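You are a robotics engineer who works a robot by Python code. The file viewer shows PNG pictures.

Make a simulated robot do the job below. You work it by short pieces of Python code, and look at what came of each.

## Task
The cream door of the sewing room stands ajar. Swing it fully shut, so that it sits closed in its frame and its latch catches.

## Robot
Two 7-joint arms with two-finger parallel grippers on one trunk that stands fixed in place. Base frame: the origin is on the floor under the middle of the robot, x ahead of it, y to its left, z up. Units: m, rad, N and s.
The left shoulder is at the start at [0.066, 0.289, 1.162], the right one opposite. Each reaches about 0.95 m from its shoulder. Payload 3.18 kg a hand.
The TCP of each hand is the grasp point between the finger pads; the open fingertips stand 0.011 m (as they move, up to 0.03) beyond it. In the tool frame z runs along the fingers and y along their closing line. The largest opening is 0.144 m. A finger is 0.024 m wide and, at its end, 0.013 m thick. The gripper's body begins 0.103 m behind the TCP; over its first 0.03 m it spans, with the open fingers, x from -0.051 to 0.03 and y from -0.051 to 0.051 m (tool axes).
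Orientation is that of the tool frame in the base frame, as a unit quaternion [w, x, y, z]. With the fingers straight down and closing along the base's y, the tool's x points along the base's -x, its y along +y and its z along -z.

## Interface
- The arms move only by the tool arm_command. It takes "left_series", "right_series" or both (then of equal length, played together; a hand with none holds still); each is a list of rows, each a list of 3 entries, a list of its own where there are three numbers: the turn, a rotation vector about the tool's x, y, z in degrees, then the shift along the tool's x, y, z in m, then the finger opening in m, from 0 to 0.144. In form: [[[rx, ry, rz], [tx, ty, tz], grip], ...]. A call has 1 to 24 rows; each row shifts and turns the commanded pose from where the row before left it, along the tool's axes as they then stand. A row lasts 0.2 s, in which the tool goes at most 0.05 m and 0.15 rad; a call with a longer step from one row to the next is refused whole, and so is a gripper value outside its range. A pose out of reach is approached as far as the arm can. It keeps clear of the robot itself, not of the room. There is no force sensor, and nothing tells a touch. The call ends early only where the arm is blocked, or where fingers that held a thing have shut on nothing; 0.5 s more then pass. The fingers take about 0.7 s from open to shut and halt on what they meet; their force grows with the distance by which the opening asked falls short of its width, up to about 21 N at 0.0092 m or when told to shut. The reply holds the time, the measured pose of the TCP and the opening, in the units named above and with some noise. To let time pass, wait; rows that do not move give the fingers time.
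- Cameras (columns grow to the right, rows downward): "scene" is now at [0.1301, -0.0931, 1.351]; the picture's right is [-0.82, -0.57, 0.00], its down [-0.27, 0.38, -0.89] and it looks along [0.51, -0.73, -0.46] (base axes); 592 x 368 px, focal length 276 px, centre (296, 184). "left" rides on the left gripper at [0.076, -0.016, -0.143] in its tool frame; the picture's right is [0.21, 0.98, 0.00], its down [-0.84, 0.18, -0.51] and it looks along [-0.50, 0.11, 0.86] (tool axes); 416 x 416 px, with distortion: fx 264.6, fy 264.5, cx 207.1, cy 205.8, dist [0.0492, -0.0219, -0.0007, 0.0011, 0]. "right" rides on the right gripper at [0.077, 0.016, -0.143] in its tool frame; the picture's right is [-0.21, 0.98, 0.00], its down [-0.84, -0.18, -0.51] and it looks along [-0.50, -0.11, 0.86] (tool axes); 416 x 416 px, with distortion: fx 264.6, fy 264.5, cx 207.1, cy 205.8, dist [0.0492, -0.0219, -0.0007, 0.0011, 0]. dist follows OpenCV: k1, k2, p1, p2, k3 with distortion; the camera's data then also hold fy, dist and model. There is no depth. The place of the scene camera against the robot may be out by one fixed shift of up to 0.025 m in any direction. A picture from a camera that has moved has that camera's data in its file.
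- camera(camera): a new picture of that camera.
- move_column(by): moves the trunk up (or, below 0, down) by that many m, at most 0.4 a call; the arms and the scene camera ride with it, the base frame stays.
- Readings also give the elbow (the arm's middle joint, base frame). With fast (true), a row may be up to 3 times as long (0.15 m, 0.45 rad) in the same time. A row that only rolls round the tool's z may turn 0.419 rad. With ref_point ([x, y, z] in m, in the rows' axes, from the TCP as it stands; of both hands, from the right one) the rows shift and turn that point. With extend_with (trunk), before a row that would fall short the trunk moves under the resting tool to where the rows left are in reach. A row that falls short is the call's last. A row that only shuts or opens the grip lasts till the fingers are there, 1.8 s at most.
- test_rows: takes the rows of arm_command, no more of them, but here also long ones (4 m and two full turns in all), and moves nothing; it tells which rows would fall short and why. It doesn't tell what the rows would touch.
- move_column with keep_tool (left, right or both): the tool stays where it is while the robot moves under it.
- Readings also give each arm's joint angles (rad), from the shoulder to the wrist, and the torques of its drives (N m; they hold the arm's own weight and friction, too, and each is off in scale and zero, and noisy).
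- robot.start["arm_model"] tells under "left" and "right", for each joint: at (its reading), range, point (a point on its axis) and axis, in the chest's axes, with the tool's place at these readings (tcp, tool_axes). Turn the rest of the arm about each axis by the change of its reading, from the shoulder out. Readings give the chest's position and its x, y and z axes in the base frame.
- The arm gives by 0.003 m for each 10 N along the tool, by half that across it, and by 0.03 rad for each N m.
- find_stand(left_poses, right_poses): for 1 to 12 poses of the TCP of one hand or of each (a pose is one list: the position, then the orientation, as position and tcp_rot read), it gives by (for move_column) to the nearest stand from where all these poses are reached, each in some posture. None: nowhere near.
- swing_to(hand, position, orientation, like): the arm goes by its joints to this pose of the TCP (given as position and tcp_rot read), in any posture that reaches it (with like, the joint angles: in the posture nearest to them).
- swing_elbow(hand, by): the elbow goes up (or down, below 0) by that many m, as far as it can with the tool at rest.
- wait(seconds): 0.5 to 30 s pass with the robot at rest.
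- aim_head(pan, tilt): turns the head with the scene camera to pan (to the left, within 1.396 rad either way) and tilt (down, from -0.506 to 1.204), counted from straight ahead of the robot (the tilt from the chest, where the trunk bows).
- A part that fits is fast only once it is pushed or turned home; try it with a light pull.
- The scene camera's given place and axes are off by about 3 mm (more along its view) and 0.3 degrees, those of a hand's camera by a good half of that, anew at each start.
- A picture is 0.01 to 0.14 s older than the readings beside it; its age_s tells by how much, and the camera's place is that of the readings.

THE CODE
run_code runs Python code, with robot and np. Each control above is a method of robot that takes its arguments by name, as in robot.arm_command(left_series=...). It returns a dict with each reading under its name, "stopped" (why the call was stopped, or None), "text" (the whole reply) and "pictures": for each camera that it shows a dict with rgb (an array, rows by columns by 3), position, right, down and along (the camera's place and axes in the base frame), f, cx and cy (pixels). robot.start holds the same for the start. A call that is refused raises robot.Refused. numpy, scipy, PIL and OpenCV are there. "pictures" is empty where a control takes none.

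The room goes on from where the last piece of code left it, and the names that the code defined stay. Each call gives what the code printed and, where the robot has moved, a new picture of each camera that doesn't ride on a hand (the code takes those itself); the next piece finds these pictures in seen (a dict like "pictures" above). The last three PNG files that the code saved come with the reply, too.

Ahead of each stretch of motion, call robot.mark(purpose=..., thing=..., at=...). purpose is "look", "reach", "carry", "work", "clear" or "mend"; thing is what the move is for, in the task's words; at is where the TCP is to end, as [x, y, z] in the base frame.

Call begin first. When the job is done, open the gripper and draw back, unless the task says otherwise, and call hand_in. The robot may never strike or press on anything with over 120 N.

Request:
begin()

```text
The code runs in /workdir/runs/start0.
time: 0.0
left_position: [0.4168, -0.0429, 1.1548]
left_tcp_rot: [0.0, -0.001, 1.0, -0.001]
left_opening: 0.144
left_joint angles: [2.211, 0.087, -1.52, 1.567, -1.691, 2.042, -2.302]
left_joint torques: [16.0, 4.95, 6.49, -6.08, 0.0, -0.2, 0.0]
left_elbow: [0.3714, 0.2894, 1.3596]
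right_position: [0.4187, -0.5432, 1.1372]
right_tcp_rot: [-0.001, 0.001, 1.0, 0.001]
right_opening: 0.1435
right_joint angles: [0.01, 1.93, 0.405, 1.777, -1.957, 2.265, 2.667]
right_joint torques: [10.74, 17.55, 9.49, -4.46, -0.11, 0.25, 0.24]
right_elbow: [0.1058, -0.6246, 1.3008]
trunk travel left (down, up): [-0.244, 0.126]
chest position: [0.0462, -0.001, 1.1627]
chest axes: [[0.9971, 0.0, -0.0765], [0.0, 1.0, 0.0], [0.0765, 0.0, 0.9971]]
head pan, tilt: [-0.962, 0.482]
at 0 s; pictures: scene
```

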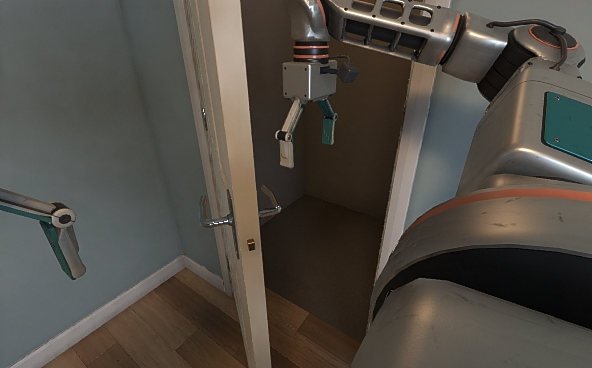

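```python
from PIL import Image
import cv2
print({k:v for k,v in robot.start.items() if k not in('pictures','text')})
def save(p,name,s=2):
    im=Image.fromarray(p['rgb']); im=im.resize((im.width*s,im.height*s),Image.LANCZOS); im.save(name)
P0={}
for c in ['scene','left','right']:
    r=robot.camera(camera=c)
    p=r['pictures'][c]; P0[c]=p
    print(c,{k:v for k,v in p.items() if k!='rgb'})
    save(p,c+'0.png',3 if c=='scene' else 2)
```

```text
{'stopped': None, 'time': 0.0, 'left_position': [0.4168, -0.0429, 1.1548], 'left_tcp_rot': [0.0, -0.001, 1.0, -0.001], 'left_opening': 0.144, 'left_joint angles': [2.211, 0.087, -1.52, 1.567, -1.691, 2.042, -2.302], 'left_joint torques': [16.0, 4.95, 6.49, -6.08, 0.0, -0.2, 0.0], 'left_elbow': [0.3714, 0.2894, 1.3596], 'right_position': [0.4187, -0.5432, 1.1372], 'right_tcp_rot': [-0.001, 0.001, 1.0, 0.001], 'right_opening': 0.1435, 'right_joint angles': [0.01, 1.93, 0.405, 1.777, -1.957, 2.265, 2.667], 'right_joint torques': [10.74, 17.55, 9.49, -4.46, -0.11, 0.25, 0.24], 'right_elbow': [0.1058, -0.6246, 1.3008], 'trunk travel left (down, up)': [-0.244, 0.126], 'chest position': [0.0462, -0.001, 1.1627], 'chest axes': [[0.9971, 0.0, -0.0765], [0.0, 1.0, 0.0], [0.0765, 0.0, 0.9971]], 'head pan, tilt': [-0.962, 0.482], 'arm_model': {'left': {'at': [2.21098, 0.08639, -1.52036, 1.56678, -1.69105, 2.04134, -2.30226], 'range': [[-1.15192, 2.96706], [-0.40143, 2.56563], [-2.56563, 2.56563], [0.03491, 2.51327], [-2.86234, 2.86234], [-2.86234, 2.86234], [-3.00197, 3.00197]], 'point': [[0.02, 0.2156, 0.0], [0.02, 0.2886, 0.0], [0.1073, 0.298, 0.065], [0.3121, 0.2889, 0.2195], [0.3416, 0.1847, 0.2482], [0.3513, -0.0425, 0.2698], [0.3554, -0.0426, 0.215]], 'axis': [[0.0, -1.0, 0.0], [-0.5973, 0.0, 0.802], [-0.799, -0.0863, -0.5951], [0.6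, -0.0503, -0.7984], [-0.0423, 0.9946, -0.0944], [0.6033, 0.5804, 0.547], [-0.0761, 0.0012, 0.9971]], 'slides': [False, False, False, False, False, False, False], 'tcp': [0.3704, -0.0428, 0.0195], 'tool_axes': [[-0.9971, -0.0021, -0.0761], [-0.002, 1.0, -0.0013], [0.0761, -0.0012, -0.9971]]}, 'right': {'at': [0.01134, 1.93016, 0.40509, 1.77622, -1.95721, 2.26544, 2.66704], 'range': [[-1.15192, 2.96706], [-0.40143, 2.56563], [-2.56563, 2.56563], [0.03491, 2.51327], [-2.86234, 2.86234], [-2.86234, 2.86234], [-3.00197, 3.00197]], 'point': [[0.02, -0.2156, 0.0], [0.02, -0.2886, 0.0], [0.0196, -0.3908, 0.0384], [0.0472, -0.625, 0.1398], [0.1493, -0.6177, 0.1852], [0.3541, -0.5431, 0.2537], [0.3583, -0.543, 0.1988]], 'axis': [[0.0, -1.0, 0.0], [-0.9999, 0.0, -0.0113], [-0.004, -0.9361, 0.3516], [-0.4037, 0.3232, 0.8559], [0.8965, 0.3266, 0.2996], [0.4336, 0.7703, -0.4676], [0.0765, 0.001, -0.9971]], 'slides': [False, False, False, False, False, False, False], 'tcp': [0.3733, -0.5428, 0.0034], 'tool_axes': [[-0.9971, 0.0011, -0.0765], [0.0011, 1.0, 0.0011], [0.0765, 0.001, -0.9971]]}}}
scene {'position': array([ 0.1301, -0.0931,  1.351 ]), 'right': array([-0.8199, -0.5725,  0.    ]), 'down': array([-0.2655,  0.3802, -0.886 ]), 'along': array([ 0.5072, -0.7264, -0.4637]), 'f': 276.1, 'cx': 296.0, 'cy': 184.0, 'age_s': 0.047}
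left {'position': array([ 0.3408, -0.0602,  1.2976]), 'right': array([-0.2106,  0.9775, -0.0019]), 'down': array([0.843 , 0.1825, 0.506 ]), 'along': array([ 0.495 ,  0.1049, -0.8626]), 'f': 264.6, 'cx': 207.1, 'cy': 205.8, 'fy': 264.5, 'dist': array([ 0.0492, -0.0219, -0.0007,  0.0011,  0.    ]), 'model': 'radial', 'age_s': 0.031}
right {'position': array([ 0.3433, -0.5269,  1.2815]), 'right': array([2.089e-01, 9.779e-01, 6.000e-04]), 'down': array([ 0.8428, -0.1803,  0.5071]), 'along': array([ 0.496 , -0.1054, -0.8618]), 'f': 264.6, 'cx': 207.1, 'cy': 205.8, 'fy': 264.5, 'dist': array([ 0.0492, -0.0219, -0.0007,  0.0011,  0.    ]), 'model': 'radial', 'age_s': 0.039}
at 0 s; pictures: scene0.png, left0.png, right0.png
```

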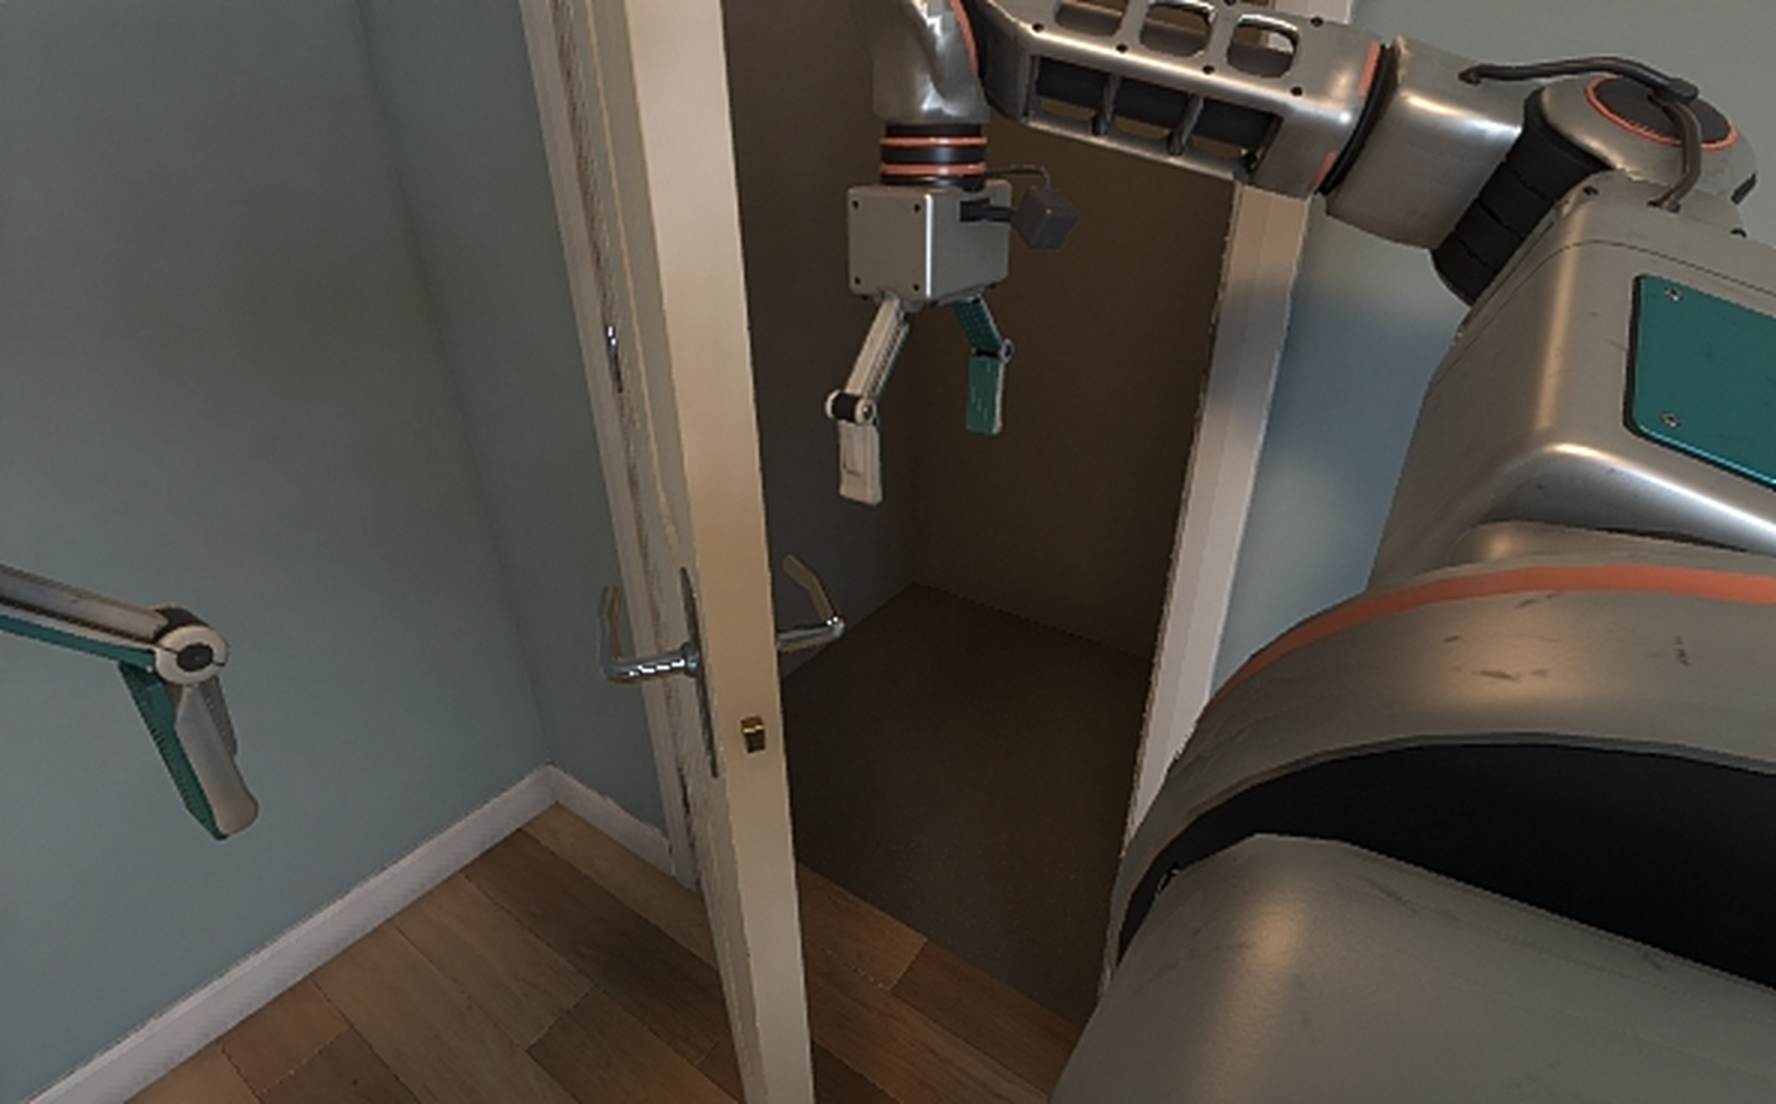

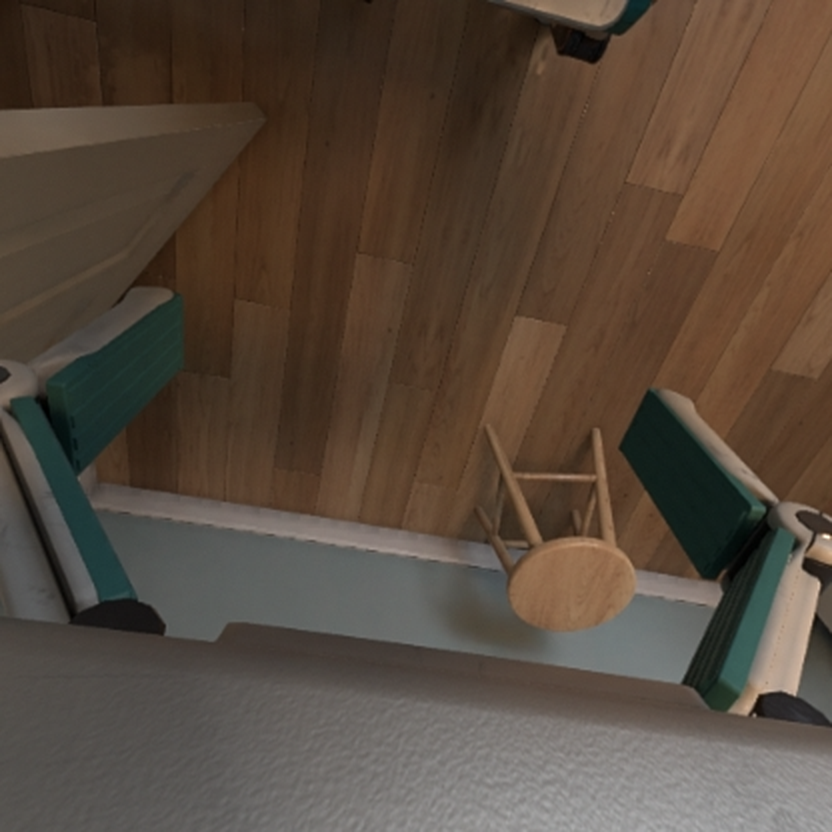

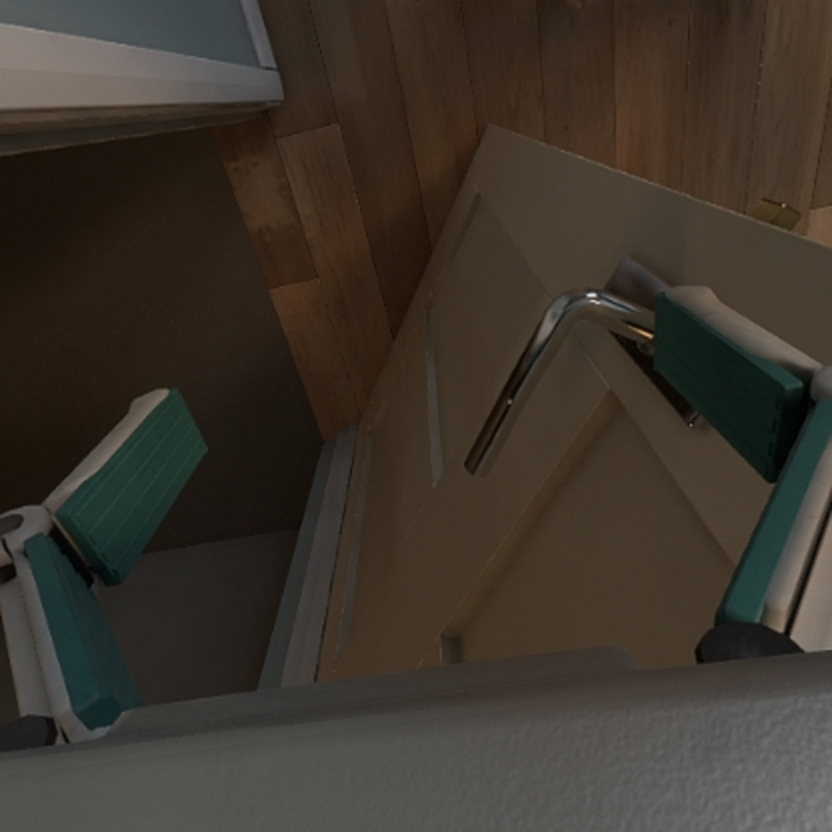

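```python
np.set_printoptions(precision=4,suppress=True)
def ray(p,u,v):
    if 'dist' in p:
        K=np.array([[p['f'],0,p['cx']],[0,p['fy'],p['cy']],[0,0,1]])
        x,y=cv2.undistortPoints(np.array([[[u,v]]],float),K,np.array(p['dist']))[0,0]
    else:
        x=(u-p['cx'])/p['f']; y=(v-p['cy'])/p['f']
    d=x*p['right']+y*p['down']+p['along']
    return p['position'],d/np.linalg.norm(d)
def onz(p,u,v,z=0):
    o,d=ray(p,u,v); return o+d*(z-o[2])/d[2]
def proj(p,X):
    X=np.asarray(X,float)-p['position']
    c=np.array([X@p['right'],X@p['down'],X@p['along']])
    if 'dist' in p:
        K=np.array([[p['f'],0,p['cx']],[0,p['fy'],p['cy']],[0,0,1]])
        return cv2.projectPoints(c.reshape(1,1,3),np.zeros(3),np.zeros(3),K,np.array(p['dist']))[0][0,0]
    return np.array([p['cx']+p['f']*c[0]/c[2],p['cy']+p['f']*c[1]/c[2]])
def tri(*obs):
    A=np.zeros((3,3));b=np.zeros(3)
    rs=[ray(*o) for o in obs]
    for o,d in rs:
        M=np.eye(3)-np.outer(d,d);A+=M;b+=M@o
    X=np.linalg.solve(A,b)
    return X,[round(float(np.linalg.norm(np.cross(X-o,d))),4) for o,d in rs]
S,L,Rr=P0['scene'],P0['left'],P0['right']
print('door bottom left cam',onz(L,132,60,0.01),onz(L,127,51.5,0.01), onz(L,60,150,0.01))
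print('door bottom right cam',onz(Rr,244,62,0.01),onz(Rr,180,210,0.01))
print('latch jamb',onz(Rr,141,50),onz(Rr,139,35),onz(Rr,129,0),onz(Rr,133,56),onz(Rr,108,64))
print('thresh',onz(Rr,161,220),onz(Rr,168,219),onz(Rr,177,212))
print('scene corner',onz(S,556/3,802/3),onz(S,672/3,875/3),onz(S,697/3,890/3),onz(S,800/3,863/3),onz(S,1078/3,1025/3),onz(S,120/3,1104/3))
print('latch',tri((S,753/3,735/3),(Rr,775/2,212/2)))
print('handle elbow',tri((S,835/3,628/3),(Rr,575/2,303/2)))
print('handle tip',tri((S,790/3,562/3),(Rr,475/2,470/2)))
def crop(p,box,name,s=6,gain=1.0):
    a=np.clip(p['rgb'].astype(float)*gain,0,255).astype(np.uint8)
    im=Image.fromarray(a).crop(box); im=im.resize((im.width*s,im.height*s),Image.BICUBIC); im.save(name)
crop(S,(170,150,320,320),'a.png',7,1.4)
crop(Rr,(0,0,180,110),'b.png',7,1.8)
```

```text
door bottom left cam [ 0.4502 -0.3635  0.01  ] [ 0.424  -0.3856  0.01  ] [ 0.9206 -0.6857  0.01  ]
door bottom right cam [ 0.4252 -0.3862  0.01  ] [ 1.07   -0.8373  0.01  ]
latch jamb [ 0.2949 -0.7949  0.    ] [ 0.2448 -0.7855  0.    ] [ 0.1329 -0.7849  0.    ] [ 0.3083 -0.8347  0.    ] [ 0.3146 -0.948   0.    ]
thresh [ 1.1184 -0.9649  0.    ] [ 1.1202 -0.9233  0.    ] [ 1.0851 -0.8599  0.    ]
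scene corner [ 1.5265 -0.7993  0.    ] [ 1.161  -0.8091  0.    ] [ 1.0926 -0.8122  0.    ] [ 0.9692 -0.98    0.    ] [ 0.3635 -0.9857  0.    ] [ 1.5277 -0.019   0.    ]
latch (array([ 0.4256, -0.3719,  1.0162]), [0.0001, 0.0001])
handle elbow (array([ 0.4399, -0.4702,  1.0373]), [0.0014, 0.0014])
handle tip (array([ 0.5322, -0.5309,  1.0334]), [0.0002, 0.0002])
at 0 s; pictures: a.png, b.png
```

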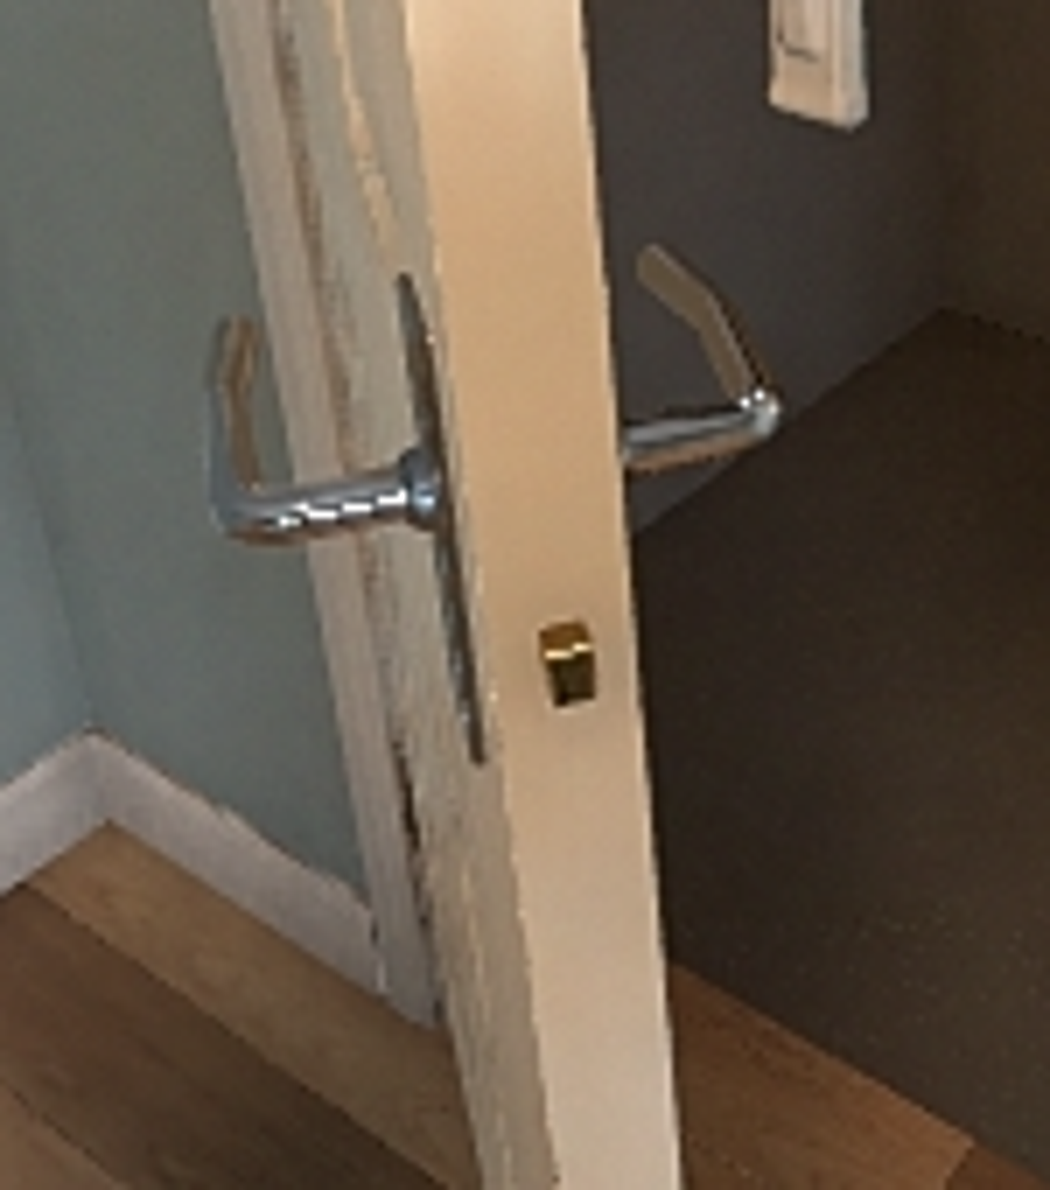

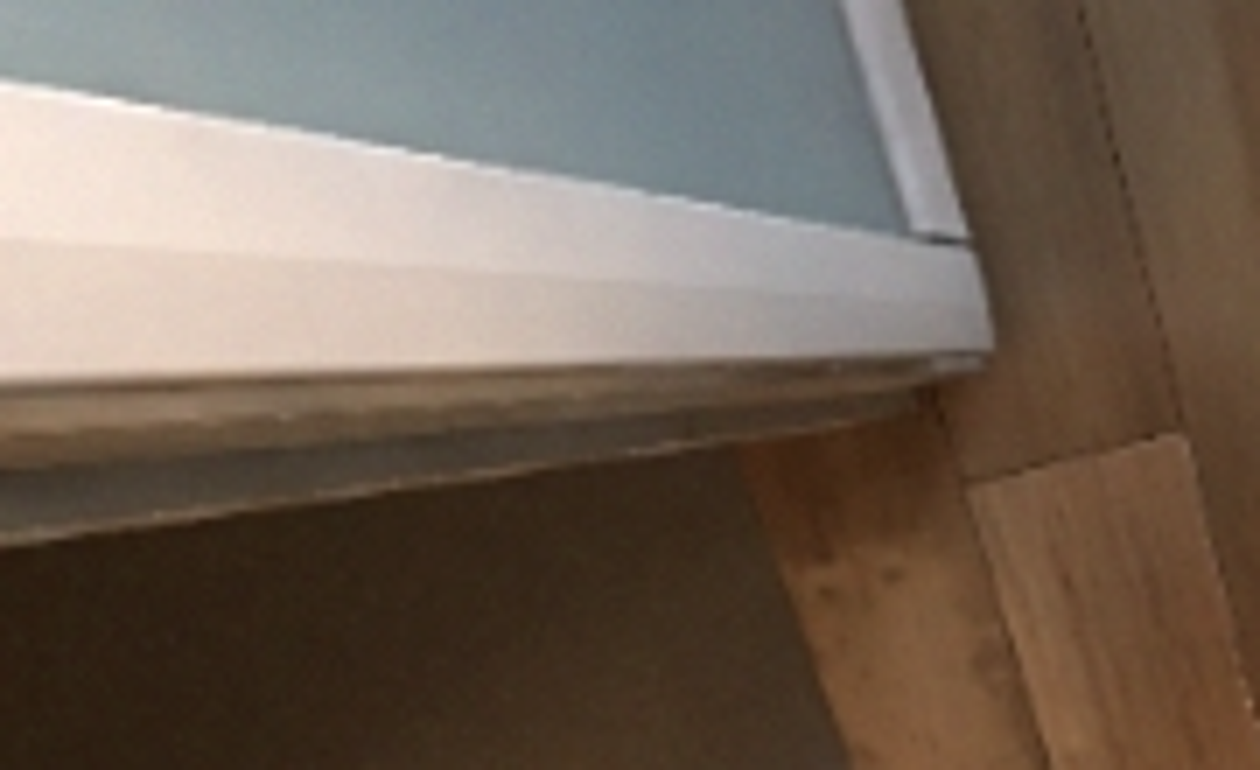

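```python
from scipy.spatial.transform import Rotation as Rot
from PIL import ImageDraw
def q2R(q): return Rot.from_quat([q[1],q[2],q[3],q[0]]).as_matrix()
def R2q(R):
    q=Rot.from_matrix(R).as_quat(); return [q[3],q[0],q[1],q[2]]
AM=robot.start['arm_model']
CH=(np.array(robot.start['chest position']),np.array(robot.start['chest axes']).T)
def fk(q,side='right',ch=None):
    ch=ch or CH
    m=AM[side]; R=np.eye(3); t=np.zeros(3); pts=[];axs=[]
    for i in range(7):
        p=np.array(m['point'][i]); a=np.array(m['axis'][i]); a=a/np.linalg.norm(a)
        pts.append(R@p+t); axs.append(R@a)
        Ri=Rot.from_rotvec(a*(q[i]-m['at'][i])).as_matrix()
        t=t+R@(p-Ri@p); R=R@Ri
    tcp=R@np.array(m['tcp'])+t; T=R@np.array(m['tool_axes']).T
    c,C=ch
    return C@tcp+c, C@T, np.array(pts)@C.T+c, np.array(axs)@C.T
q0=np.array(robot.start['right_joint angles'])
print(fk(q0)[:3])
print(fk(robot.start['left_joint angles'],'left')[:3])
def overlay(p,segs,name,s=3,gain=1.3,box=None):
    a=np.clip(p['rgb'].astype(float)*gain,0,255).astype(np.uint8)
    im=Image.fromarray(a); im=im.resize((im.width*s,im.height*s),Image.BICUBIC); d=ImageDraw.Draw(im)
    for A,B,col in segs:
        A=np.array(A,float);B=np.array(B,float)
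        for t in np.linspace(0,1,60):
            X=A+(B-A)*t; v=X-p['position']
            if v@p['along']/np.linalg.norm(v)<0.55: continue
            u=(proj(p,X)+0.5)*s
            d.ellipse([u[0]-1,u[1]-1,u[0]+1,u[1]+1],fill=col)
    if box: im=im.crop([b*s for b in box])
    im.save(name)
H=np.array([1.098,-0.815]); W=0.79; TH=0.036
def dpt(r,n,z,ang,H=None):
    H=H if H is not None else globals()['H']
    a=np.radians(ang); u=np.array([-np.cos(a),np.sin(a)]); nn=np.array([np.sin(a),np.cos(a)])
    return np.r_[H+r*u+n*nn,z]
A0=35
segs=[(dpt(W,0,0.01,A0),dpt(W,0,2,A0),'red'),(dpt(W,-TH,0.01,A0),dpt(W,-TH,2,A0),'lime'),(dpt(0,0,0.01,A0),dpt(0,0,2,A0),'cyan'),
(dpt(W,0,0.01,A0),dpt(0,0,0.01,A0),'red'),(dpt(W,-TH,0.01,A0),dpt(0,-TH,0.01,A0),'lime'),([0.295,-0.795,0],[0.295,-0.795,2],'yellow')]
for side in ['left','right']:
    c=np.array(robot.start[side+'_position'])
    for sy in(-1,1):
        segs.append((c+[-0.012,sy*0.072,-0.011],c+[0.012,sy*0.072,-0.011],'magenta'))
overlay(S,segs,'a.png');overlay(L,segs,'b.png');overlay(Rr,segs,'c.png')
```

```text
(array([ 0.4186, -0.5436,  1.1369]), array([[-1.0001,  0.0002, -0.0014],
       [ 0.0001,  1.    ,  0.0009],
       [ 0.0014,  0.0009, -1.0001]]), array([[ 0.0661, -0.2166,  1.1612],
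       [ 0.0661, -0.2896,  1.1612],
       [ 0.0687, -0.3918,  1.1995],
       [ 0.1041, -0.626 ,  1.2984],
       [ 0.2095, -0.6187,  1.3357],
       [ 0.419 , -0.5439,  1.3879],
       [ 0.4189, -0.5438,  1.3329]]))
(array([ 0.417 , -0.0436,  1.154 ]), array([[-1.    , -0.0028, -0.0008],
       [-0.0028,  1.    , -0.0013],
       [ 0.0008, -0.0012, -1.    ]]), array([[ 0.0661,  0.2146,  1.1612],
       [ 0.0661,  0.2876,  1.1612],
       [ 0.1582,  0.2971,  1.2193],
       [ 0.3742,  0.2881,  1.3577],
       [ 0.4058,  0.1839,  1.3841],
       [ 0.4172, -0.0432,  1.405 ],
       [ 0.417 , -0.0434,  1.3501]]))
at 0 s; pictures: a.png, b.png, c.png
```

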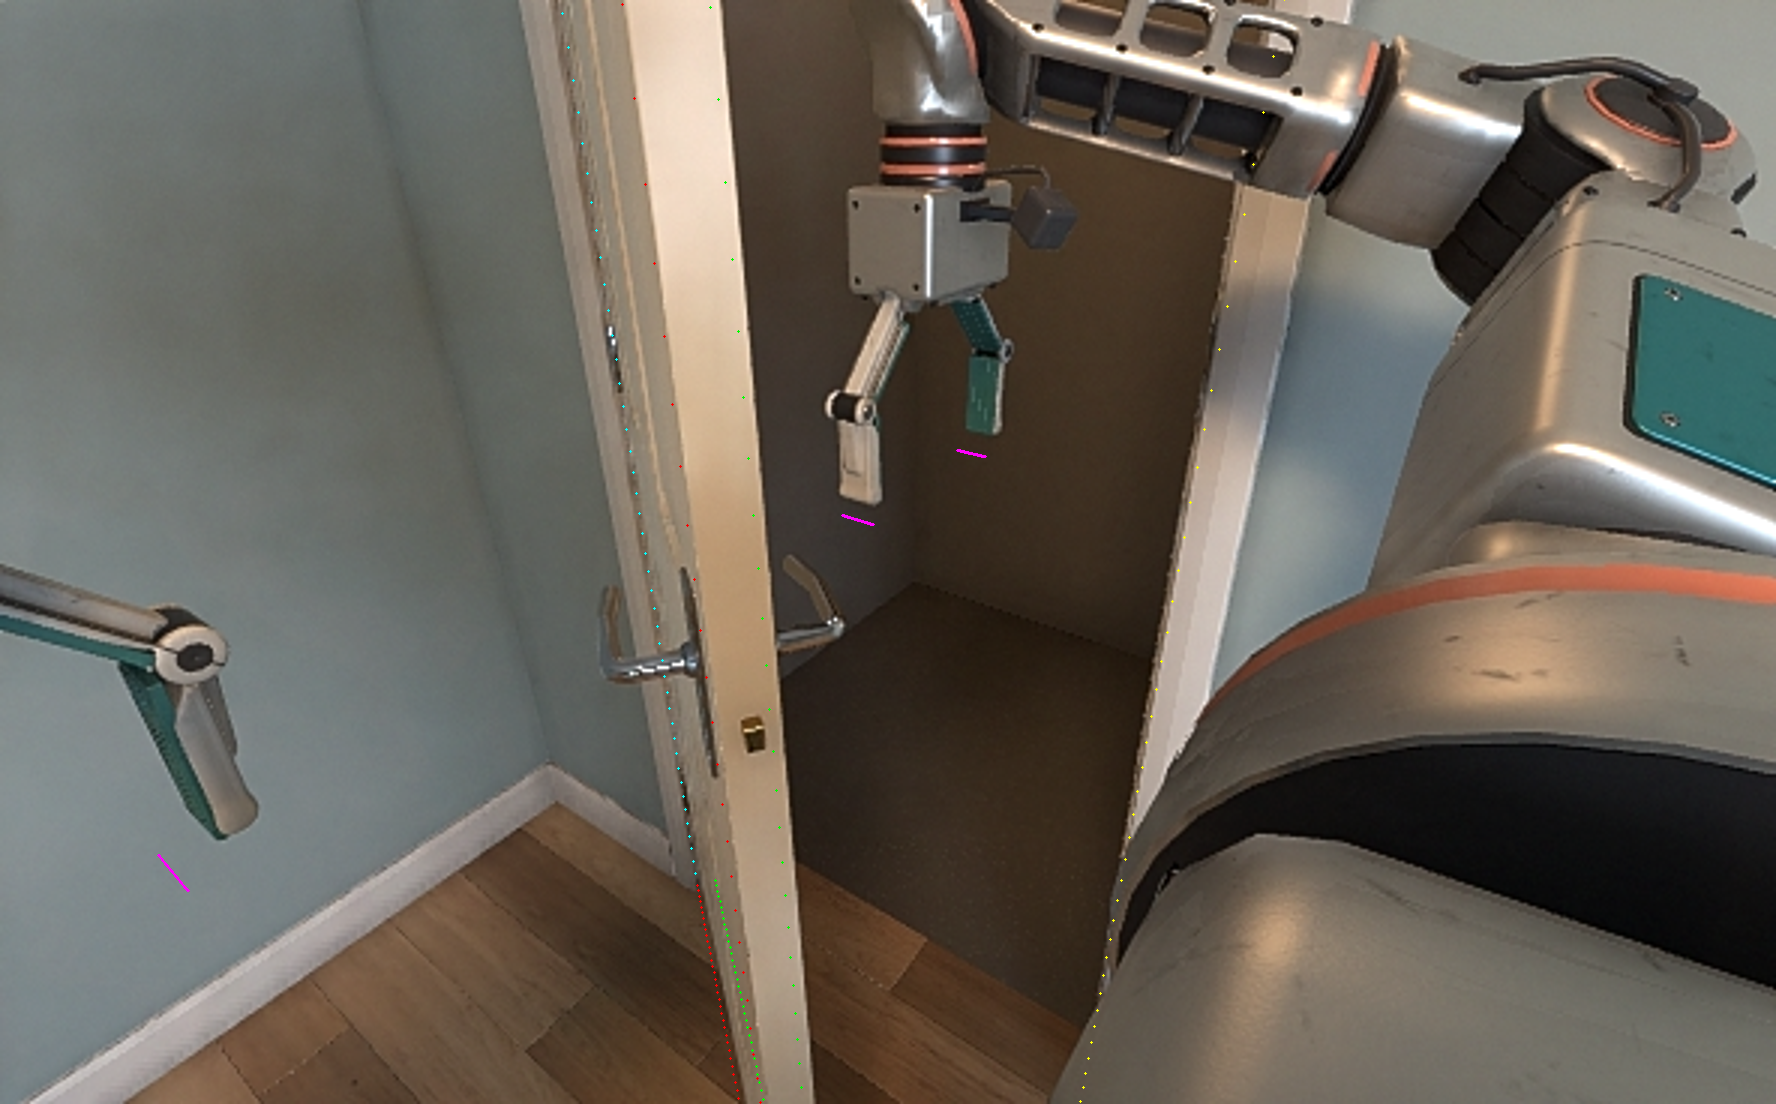

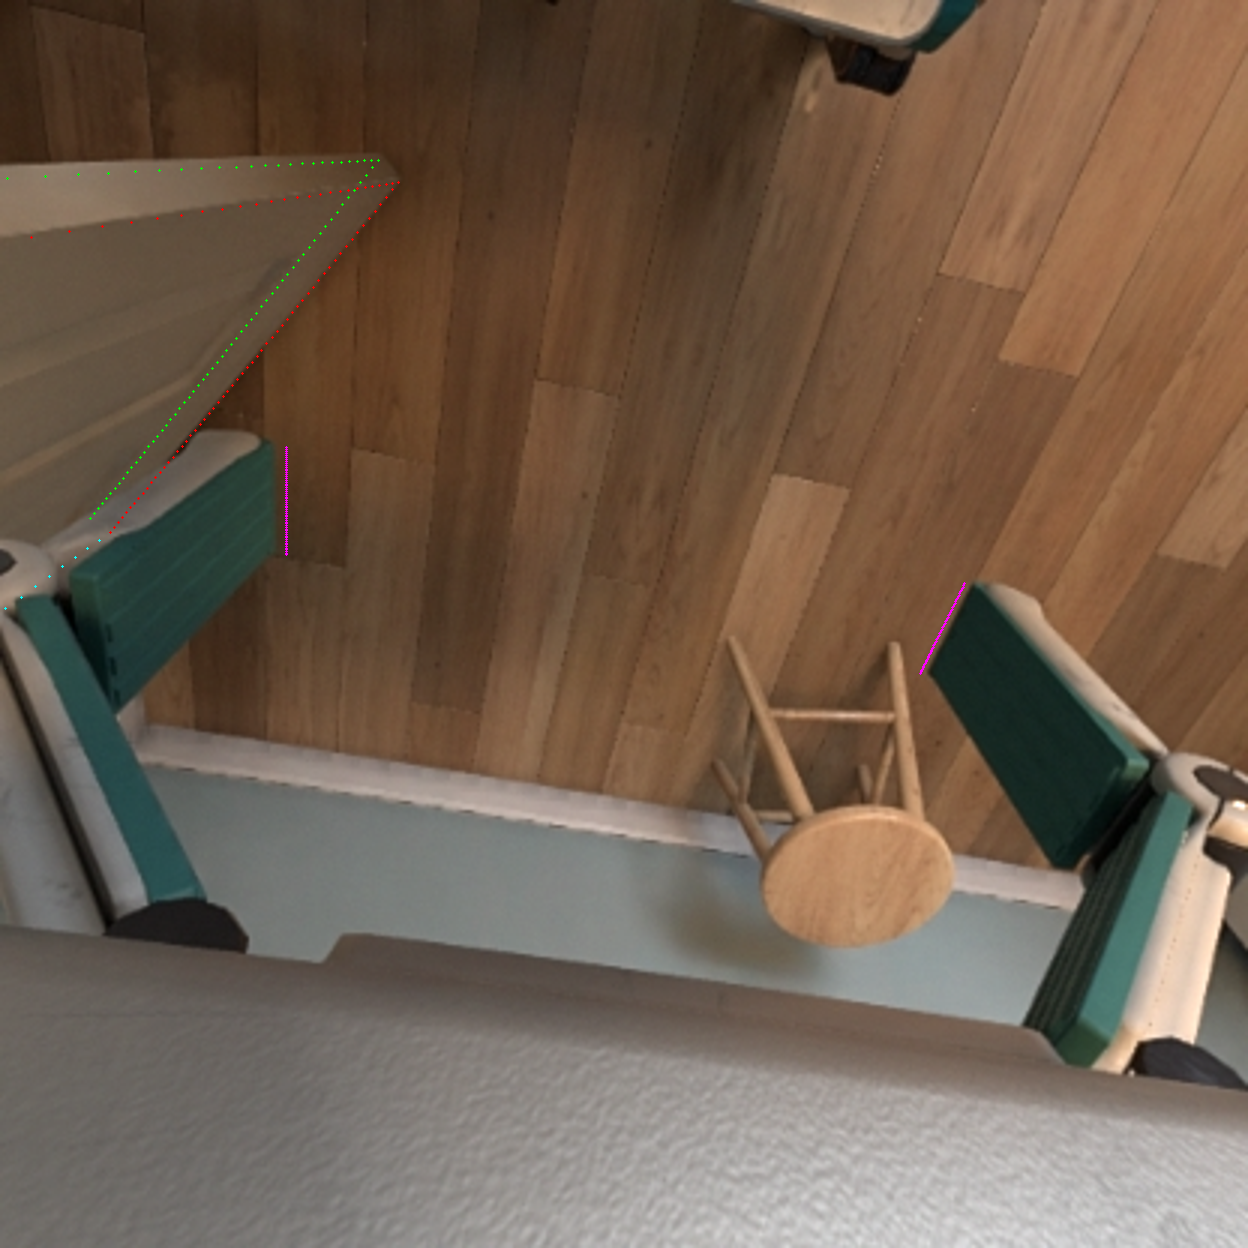

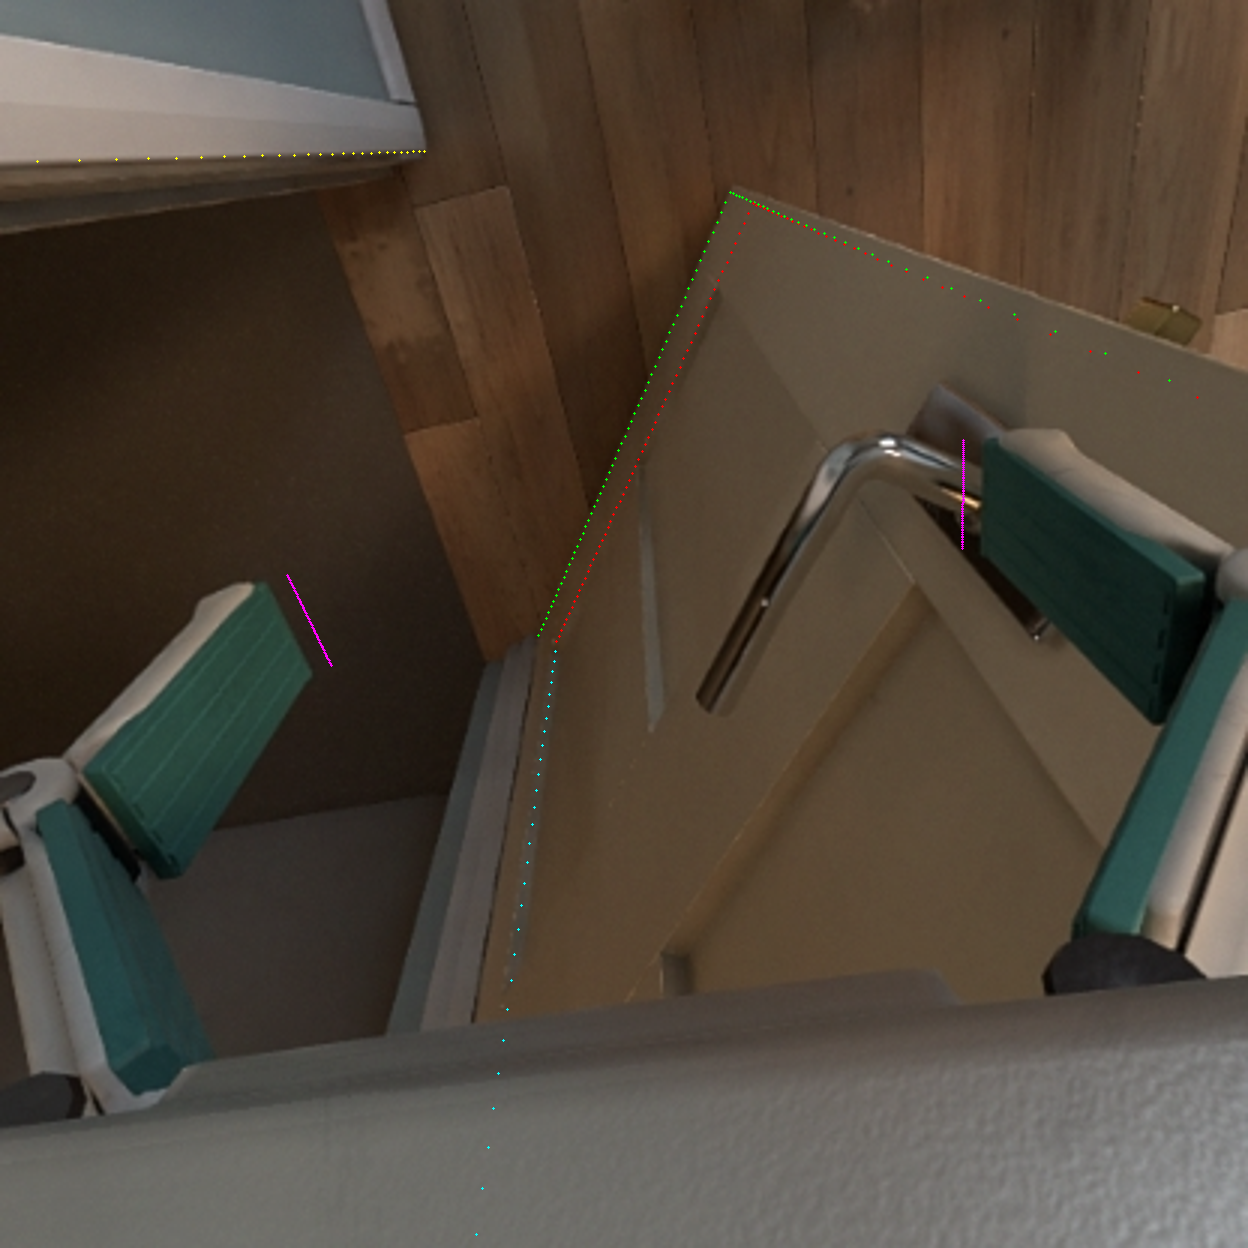

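```python
from scipy.optimize import least_squares
def avg(c,n=6):
    ps=[robot.camera(camera=c)['pictures'][c] for _ in range(n)]
    p=dict(ps[0]); p['rgb']=np.mean([x['rgb'] for x in ps],0).astype(np.uint8)
    for k in('position','right','down','along'): p[k]=np.mean([x[k] for x in ps],0)
    return p
def sh(p,s):
    p=dict(p);p['position']=p['position']+s;return p
def lineres(p,u,v,X,dirv,s=3):
    o,d=ray(p,u/s-0.25,v/s-0.25); n=np.cross(np.asarray(X)-o,dirv); n/=np.linalg.norm(n); return d@n*270
Z=np.array([0,0,1.])
def res(x):
    s=x[:3]; E=np.r_[x[3:5],0.008]; a=x[5]; th=x[6]; C=np.r_[x[7:9],0]
    u=np.array([-np.cos(a),np.sin(a),0]); n=np.array([np.sin(a),np.cos(a),0]); I=E-th*n
    S2=sh(S,s); r=[]
    cr=np.array(robot.start['right_position']);cl=np.array(robot.start['left_position'])
    r+=list(proj(S2,cr+[0,-0.0745,-0.009])-np.array([982,431])/3+0.25)
    r+=list(0.5*(proj(S2,cr+[0,0.0745,-0.009])-np.array([865,498])/3+0.25))
    r+=list(0.5*(proj(S2,cl+[0,-0.0745,-0.009])-np.array([207,822])/3+0.25))
    for uv in[(625,0),(748,1104)]: r.append(lineres(S2,*uv,E,Z))
    for uv in[(722,0),(813,1104)]: r.append(lineres(S2,*uv,I,Z))
    for uv in[(0,237),(397,180)]: r.append(lineres(L,*uv,E,Z))
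    for uv in[(0,164),(380,153)]: r.append(lineres(L,*uv,I,Z))
    for uv in[(397,180),(190,432)]: r.append(lineres(L,*uv,E,u))
    for uv in[(733,186),(1247,372)]: r.append(lineres(Rr,*uv,I,Z))
    for uv in[(733,186),(537,632)]: r.append(lineres(Rr,*uv,I,u))
    for uv in[(0,165),(427,151)]: r.append(lineres(Rr,*uv,C,Z))
    r+=list(proj(Rr,C)-np.array([427,151])/3+0.25)
    for uv in[(1243,185),(1137,800)]: r.append(0.5*lineres(S2,*uv,C,Z))
    r+=list(s/0.02)
    return np.array(r)
o=least_squares(res,[0,0,0,0.45,-0.36,0.61,0.04,0.295,-0.795])
print(o.x,np.degrees(o.x[5]));print(o.fun)
SH=o.x[:3]; S2=sh(S,SH)
print('latch',tri((S2,753/3,735/3),(Rr,775/2,212/2)))
print('handle elbow',tri((S2,835/3,628/3),(Rr,575/2,303/2)))
print('handle tip',tri((S2,790/3,562/3),(Rr,475/2,470/2)))
print('scene corner',onz(S2,556/3,802/3),onz(S2,672/3,875/3),onz(S2,697/3,890/3),onz(S2,800/3,863/3),onz(S2,1078/3,1025/3),onz(S2,120/3,1104/3))
print('left: wall',onz(L,145/3,725/3),onz(L,600/3,800/3),onz(L,1040/3,866/3))
print('left: planks',onz(L,700/3,10/3),onz(L,535/3,785/3))
print('right: thresh',onz(Rr,322/3,192/3),onz(Rr,485/3,662/3))
Sa=avg('scene');Ra=avg('right')
crop(Ra,(350,80,416,140),'a.png',14,2.0)
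crop(Sa,(160,0,280,310),'b.png',5,1.5)
crop(Sa,(350,0,470,340),'c.png',5,1.4)
```

```text
[-0.0008  0.0093 -0.0099  0.4477 -0.3522  0.6199  0.0409  0.2967 -0.7906] 35.51980138563155
[-1.2741  0.8437 -0.4923  0.0537 -0.9883 -0.4183  0.1508 -3.391  -0.772
  0.905   1.0461  0.4931  0.782   0.5471 -1.6889 -0.7522  0.0987  0.501
  0.0613  0.4419 -0.0834  0.1341  0.0573  0.1598 -0.4929  0.4339 -0.0388
  0.463  -0.4938]
latch (array([ 0.4285, -0.3651,  1.0034]), [0.0009, 0.0009])
handle elbow (array([ 0.4451, -0.4671,  1.0225]), [0.0022, 0.0022])
handle tip (array([ 0.5425, -0.5317,  1.0169]), [0.0017, 0.0017])
scene corner [ 1.5155 -0.7849  0.    ] [ 1.1527 -0.7946  0.    ] [ 1.0848 -0.7977  0.    ] [ 0.9623 -0.9643  0.    ] [ 0.361  -0.9699  0.    ] [ 1.5167 -0.0103  0.    ]
left: wall [ 1.5388 -0.7953  0.    ] [1.5478 0.1494 0.    ] [1.5257 1.166  0.    ]
left: planks [0.1775 0.0051 0.    ] [1.5351 0.0038 0.    ]
right: thresh [ 0.314  -0.9507  0.    ] [ 1.1237 -0.9625  0.    ]
at 0 s; pictures: a.png, b.png, c.png
```

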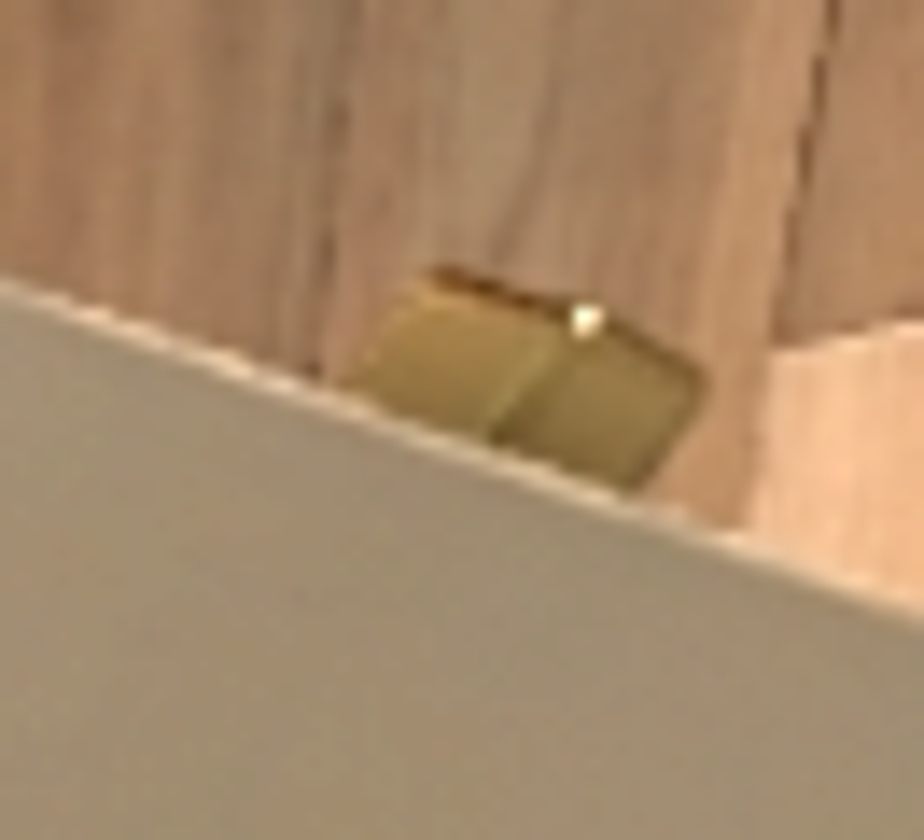

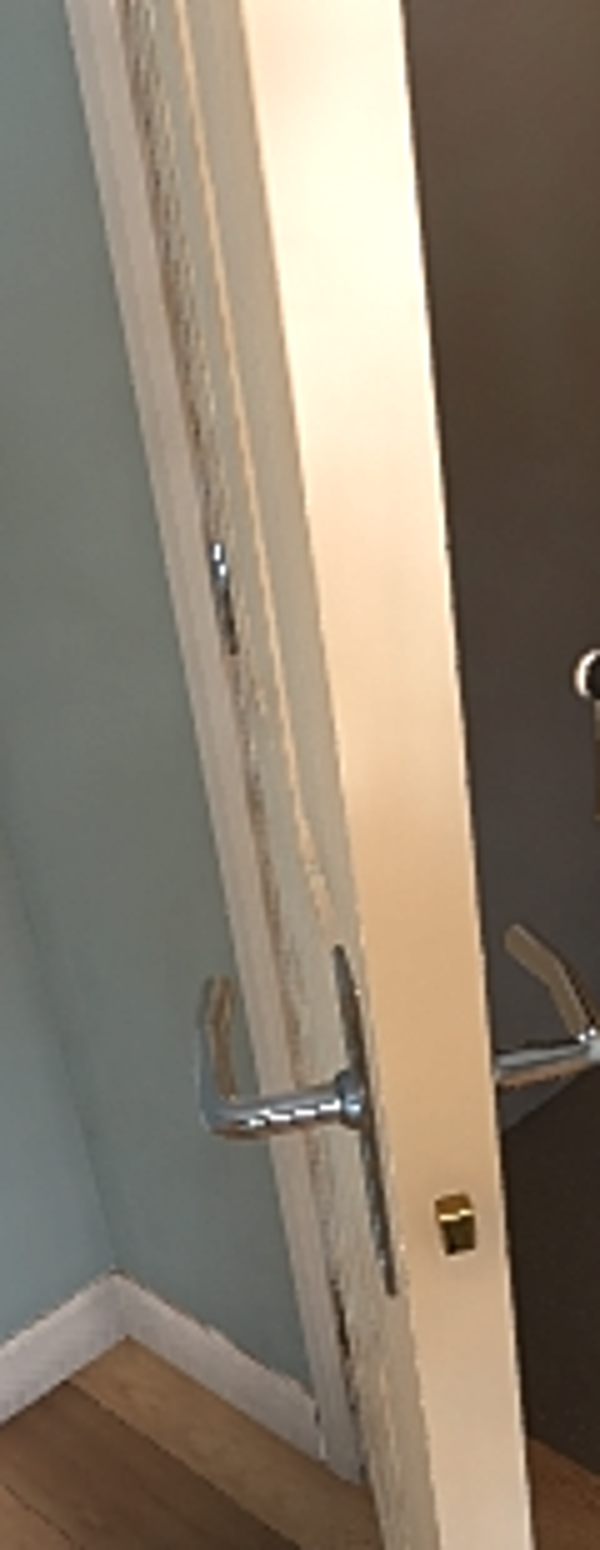

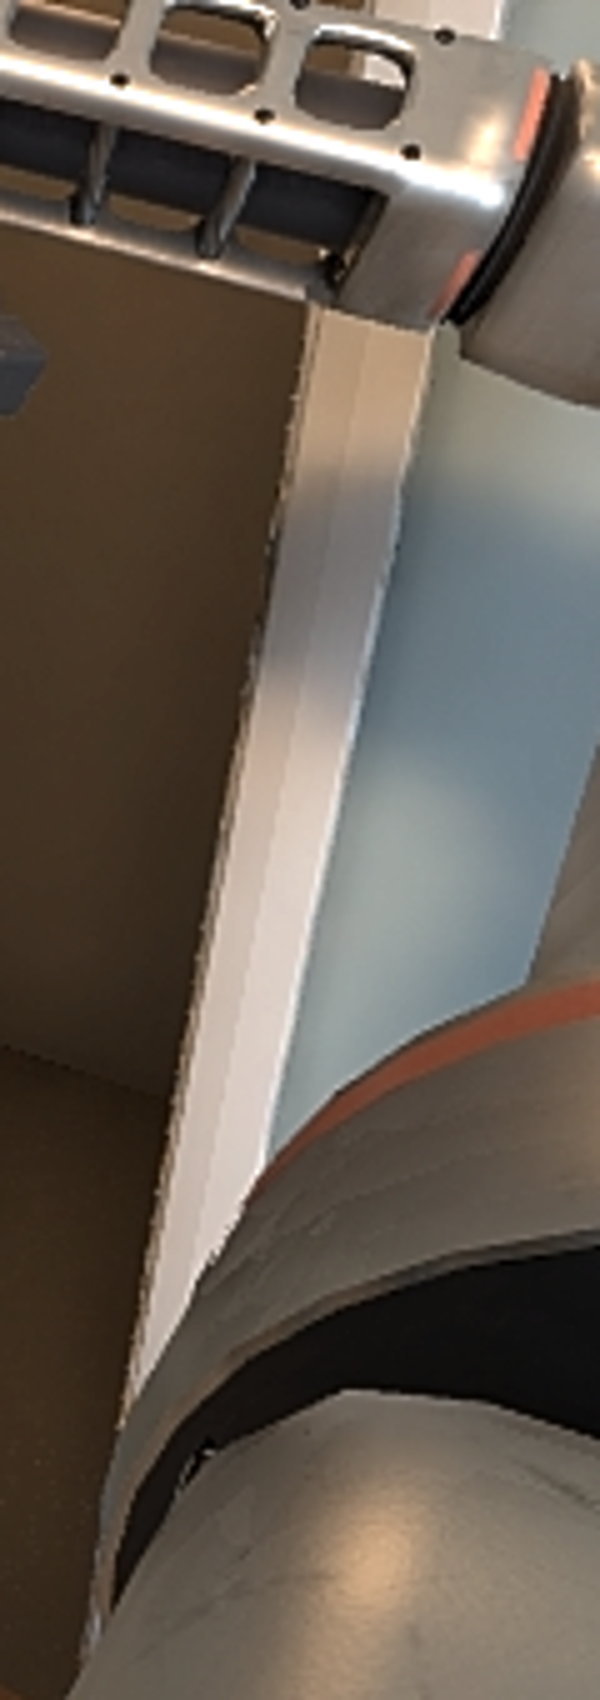

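```python
E=np.r_[o.x[3:5],0]; A0=np.degrees(o.x[5]); TH=0.04; W=0.787
a=np.radians(A0); U0=np.array([-np.cos(a),np.sin(a),0]); N0=np.array([np.sin(a),np.cos(a),0])
H=(E-W*U0)[:2]; print(H)
def indoor(X): return np.array([(X-E)@-U0,(X-E)@N0,X[2]])
for z in (1.01,1.02):
  print(z)
  for nm,uv in dict(base=(170+430/7,150+488/7),elbow=(170+238/7,150+512/7),bend=(170+230/7,150+380/7),tip=(170+240/7,150+325/7),ielb=(170+760/7,150+415/7),ibend=(170+705/7,150+312/7),itip=(170+652/7,150+260/7)).items():
    X=onz(S2,uv[0]-.25,uv[1]-.25,z); print(nm,X,indoor(X))
r=robot.test_rows(right_series=[[[0,0,0],[0.1,0,0.1],0.144],[[0,0,0],[0,0.25,0.1],0.144]])
print(r)
```

```text
[ 1.0883 -0.8095]
1.01
base [ 0.511  -0.3953  1.01  ] [0.0765 0.0017 1.01  ]
elbow [ 0.5478 -0.3548  1.01  ] [0.0829 0.056  1.01  ]
bend [ 0.6093 -0.4006  1.01  ] [0.1596 0.0544 1.01  ]
tip [ 0.6355 -0.4256  1.01  ] [0.1955 0.0494 1.01  ]
ielb [ 0.4553 -0.4827  1.01  ] [ 0.082  -0.1018  1.01  ]
ibend [ 0.5113 -0.5232  1.01  ] [ 0.1511 -0.1022  1.01  ]
itip [ 0.5513 -0.5415  1.01  ] [ 0.1943 -0.0939  1.01  ]
1.02
base [ 0.4994 -0.3859  1.02  ] [0.0616 0.0027 1.02  ]
elbow [ 0.5352 -0.3466  1.02  ] [0.0679 0.0554 1.02  ]
bend [ 0.5948 -0.3911  1.02  ] [0.1422 0.0538 1.02  ]
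tip [ 0.6202 -0.4153  1.02  ] [0.177  0.0489 1.02  ]
ielb [ 0.4455 -0.4706  1.02  ] [ 0.0669 -0.0977  1.02  ]
ibend [ 0.4998 -0.5099  1.02  ] [ 0.134  -0.0981  1.02  ]
itip [ 0.5385 -0.5277  1.02  ] [ 0.1759 -0.0901  1.02  ]
{'stopped': None, 'text': 'right hand would fall short: row 2 (row 2: joint 4, 7 at its end (1 is at the shoulder); short by 0.099 m and 0.0 rad; the last pose is in reach with the trunk moved by 0.1 m; with extend_with the robot looks for a place from which the rows are in reach)', 'right hand would fall short': 'row 2 (row 2: joint 4, 7 at its end (1 is at the shoulder); short by 0.099 m and 0.0 rad; the last pose is in reach with the trunk moved by 0.1 m; with extend_with the robot looks for a place from which the rows are in reach)', 'pictures': {}}
at 0 s; pictures: scene
```

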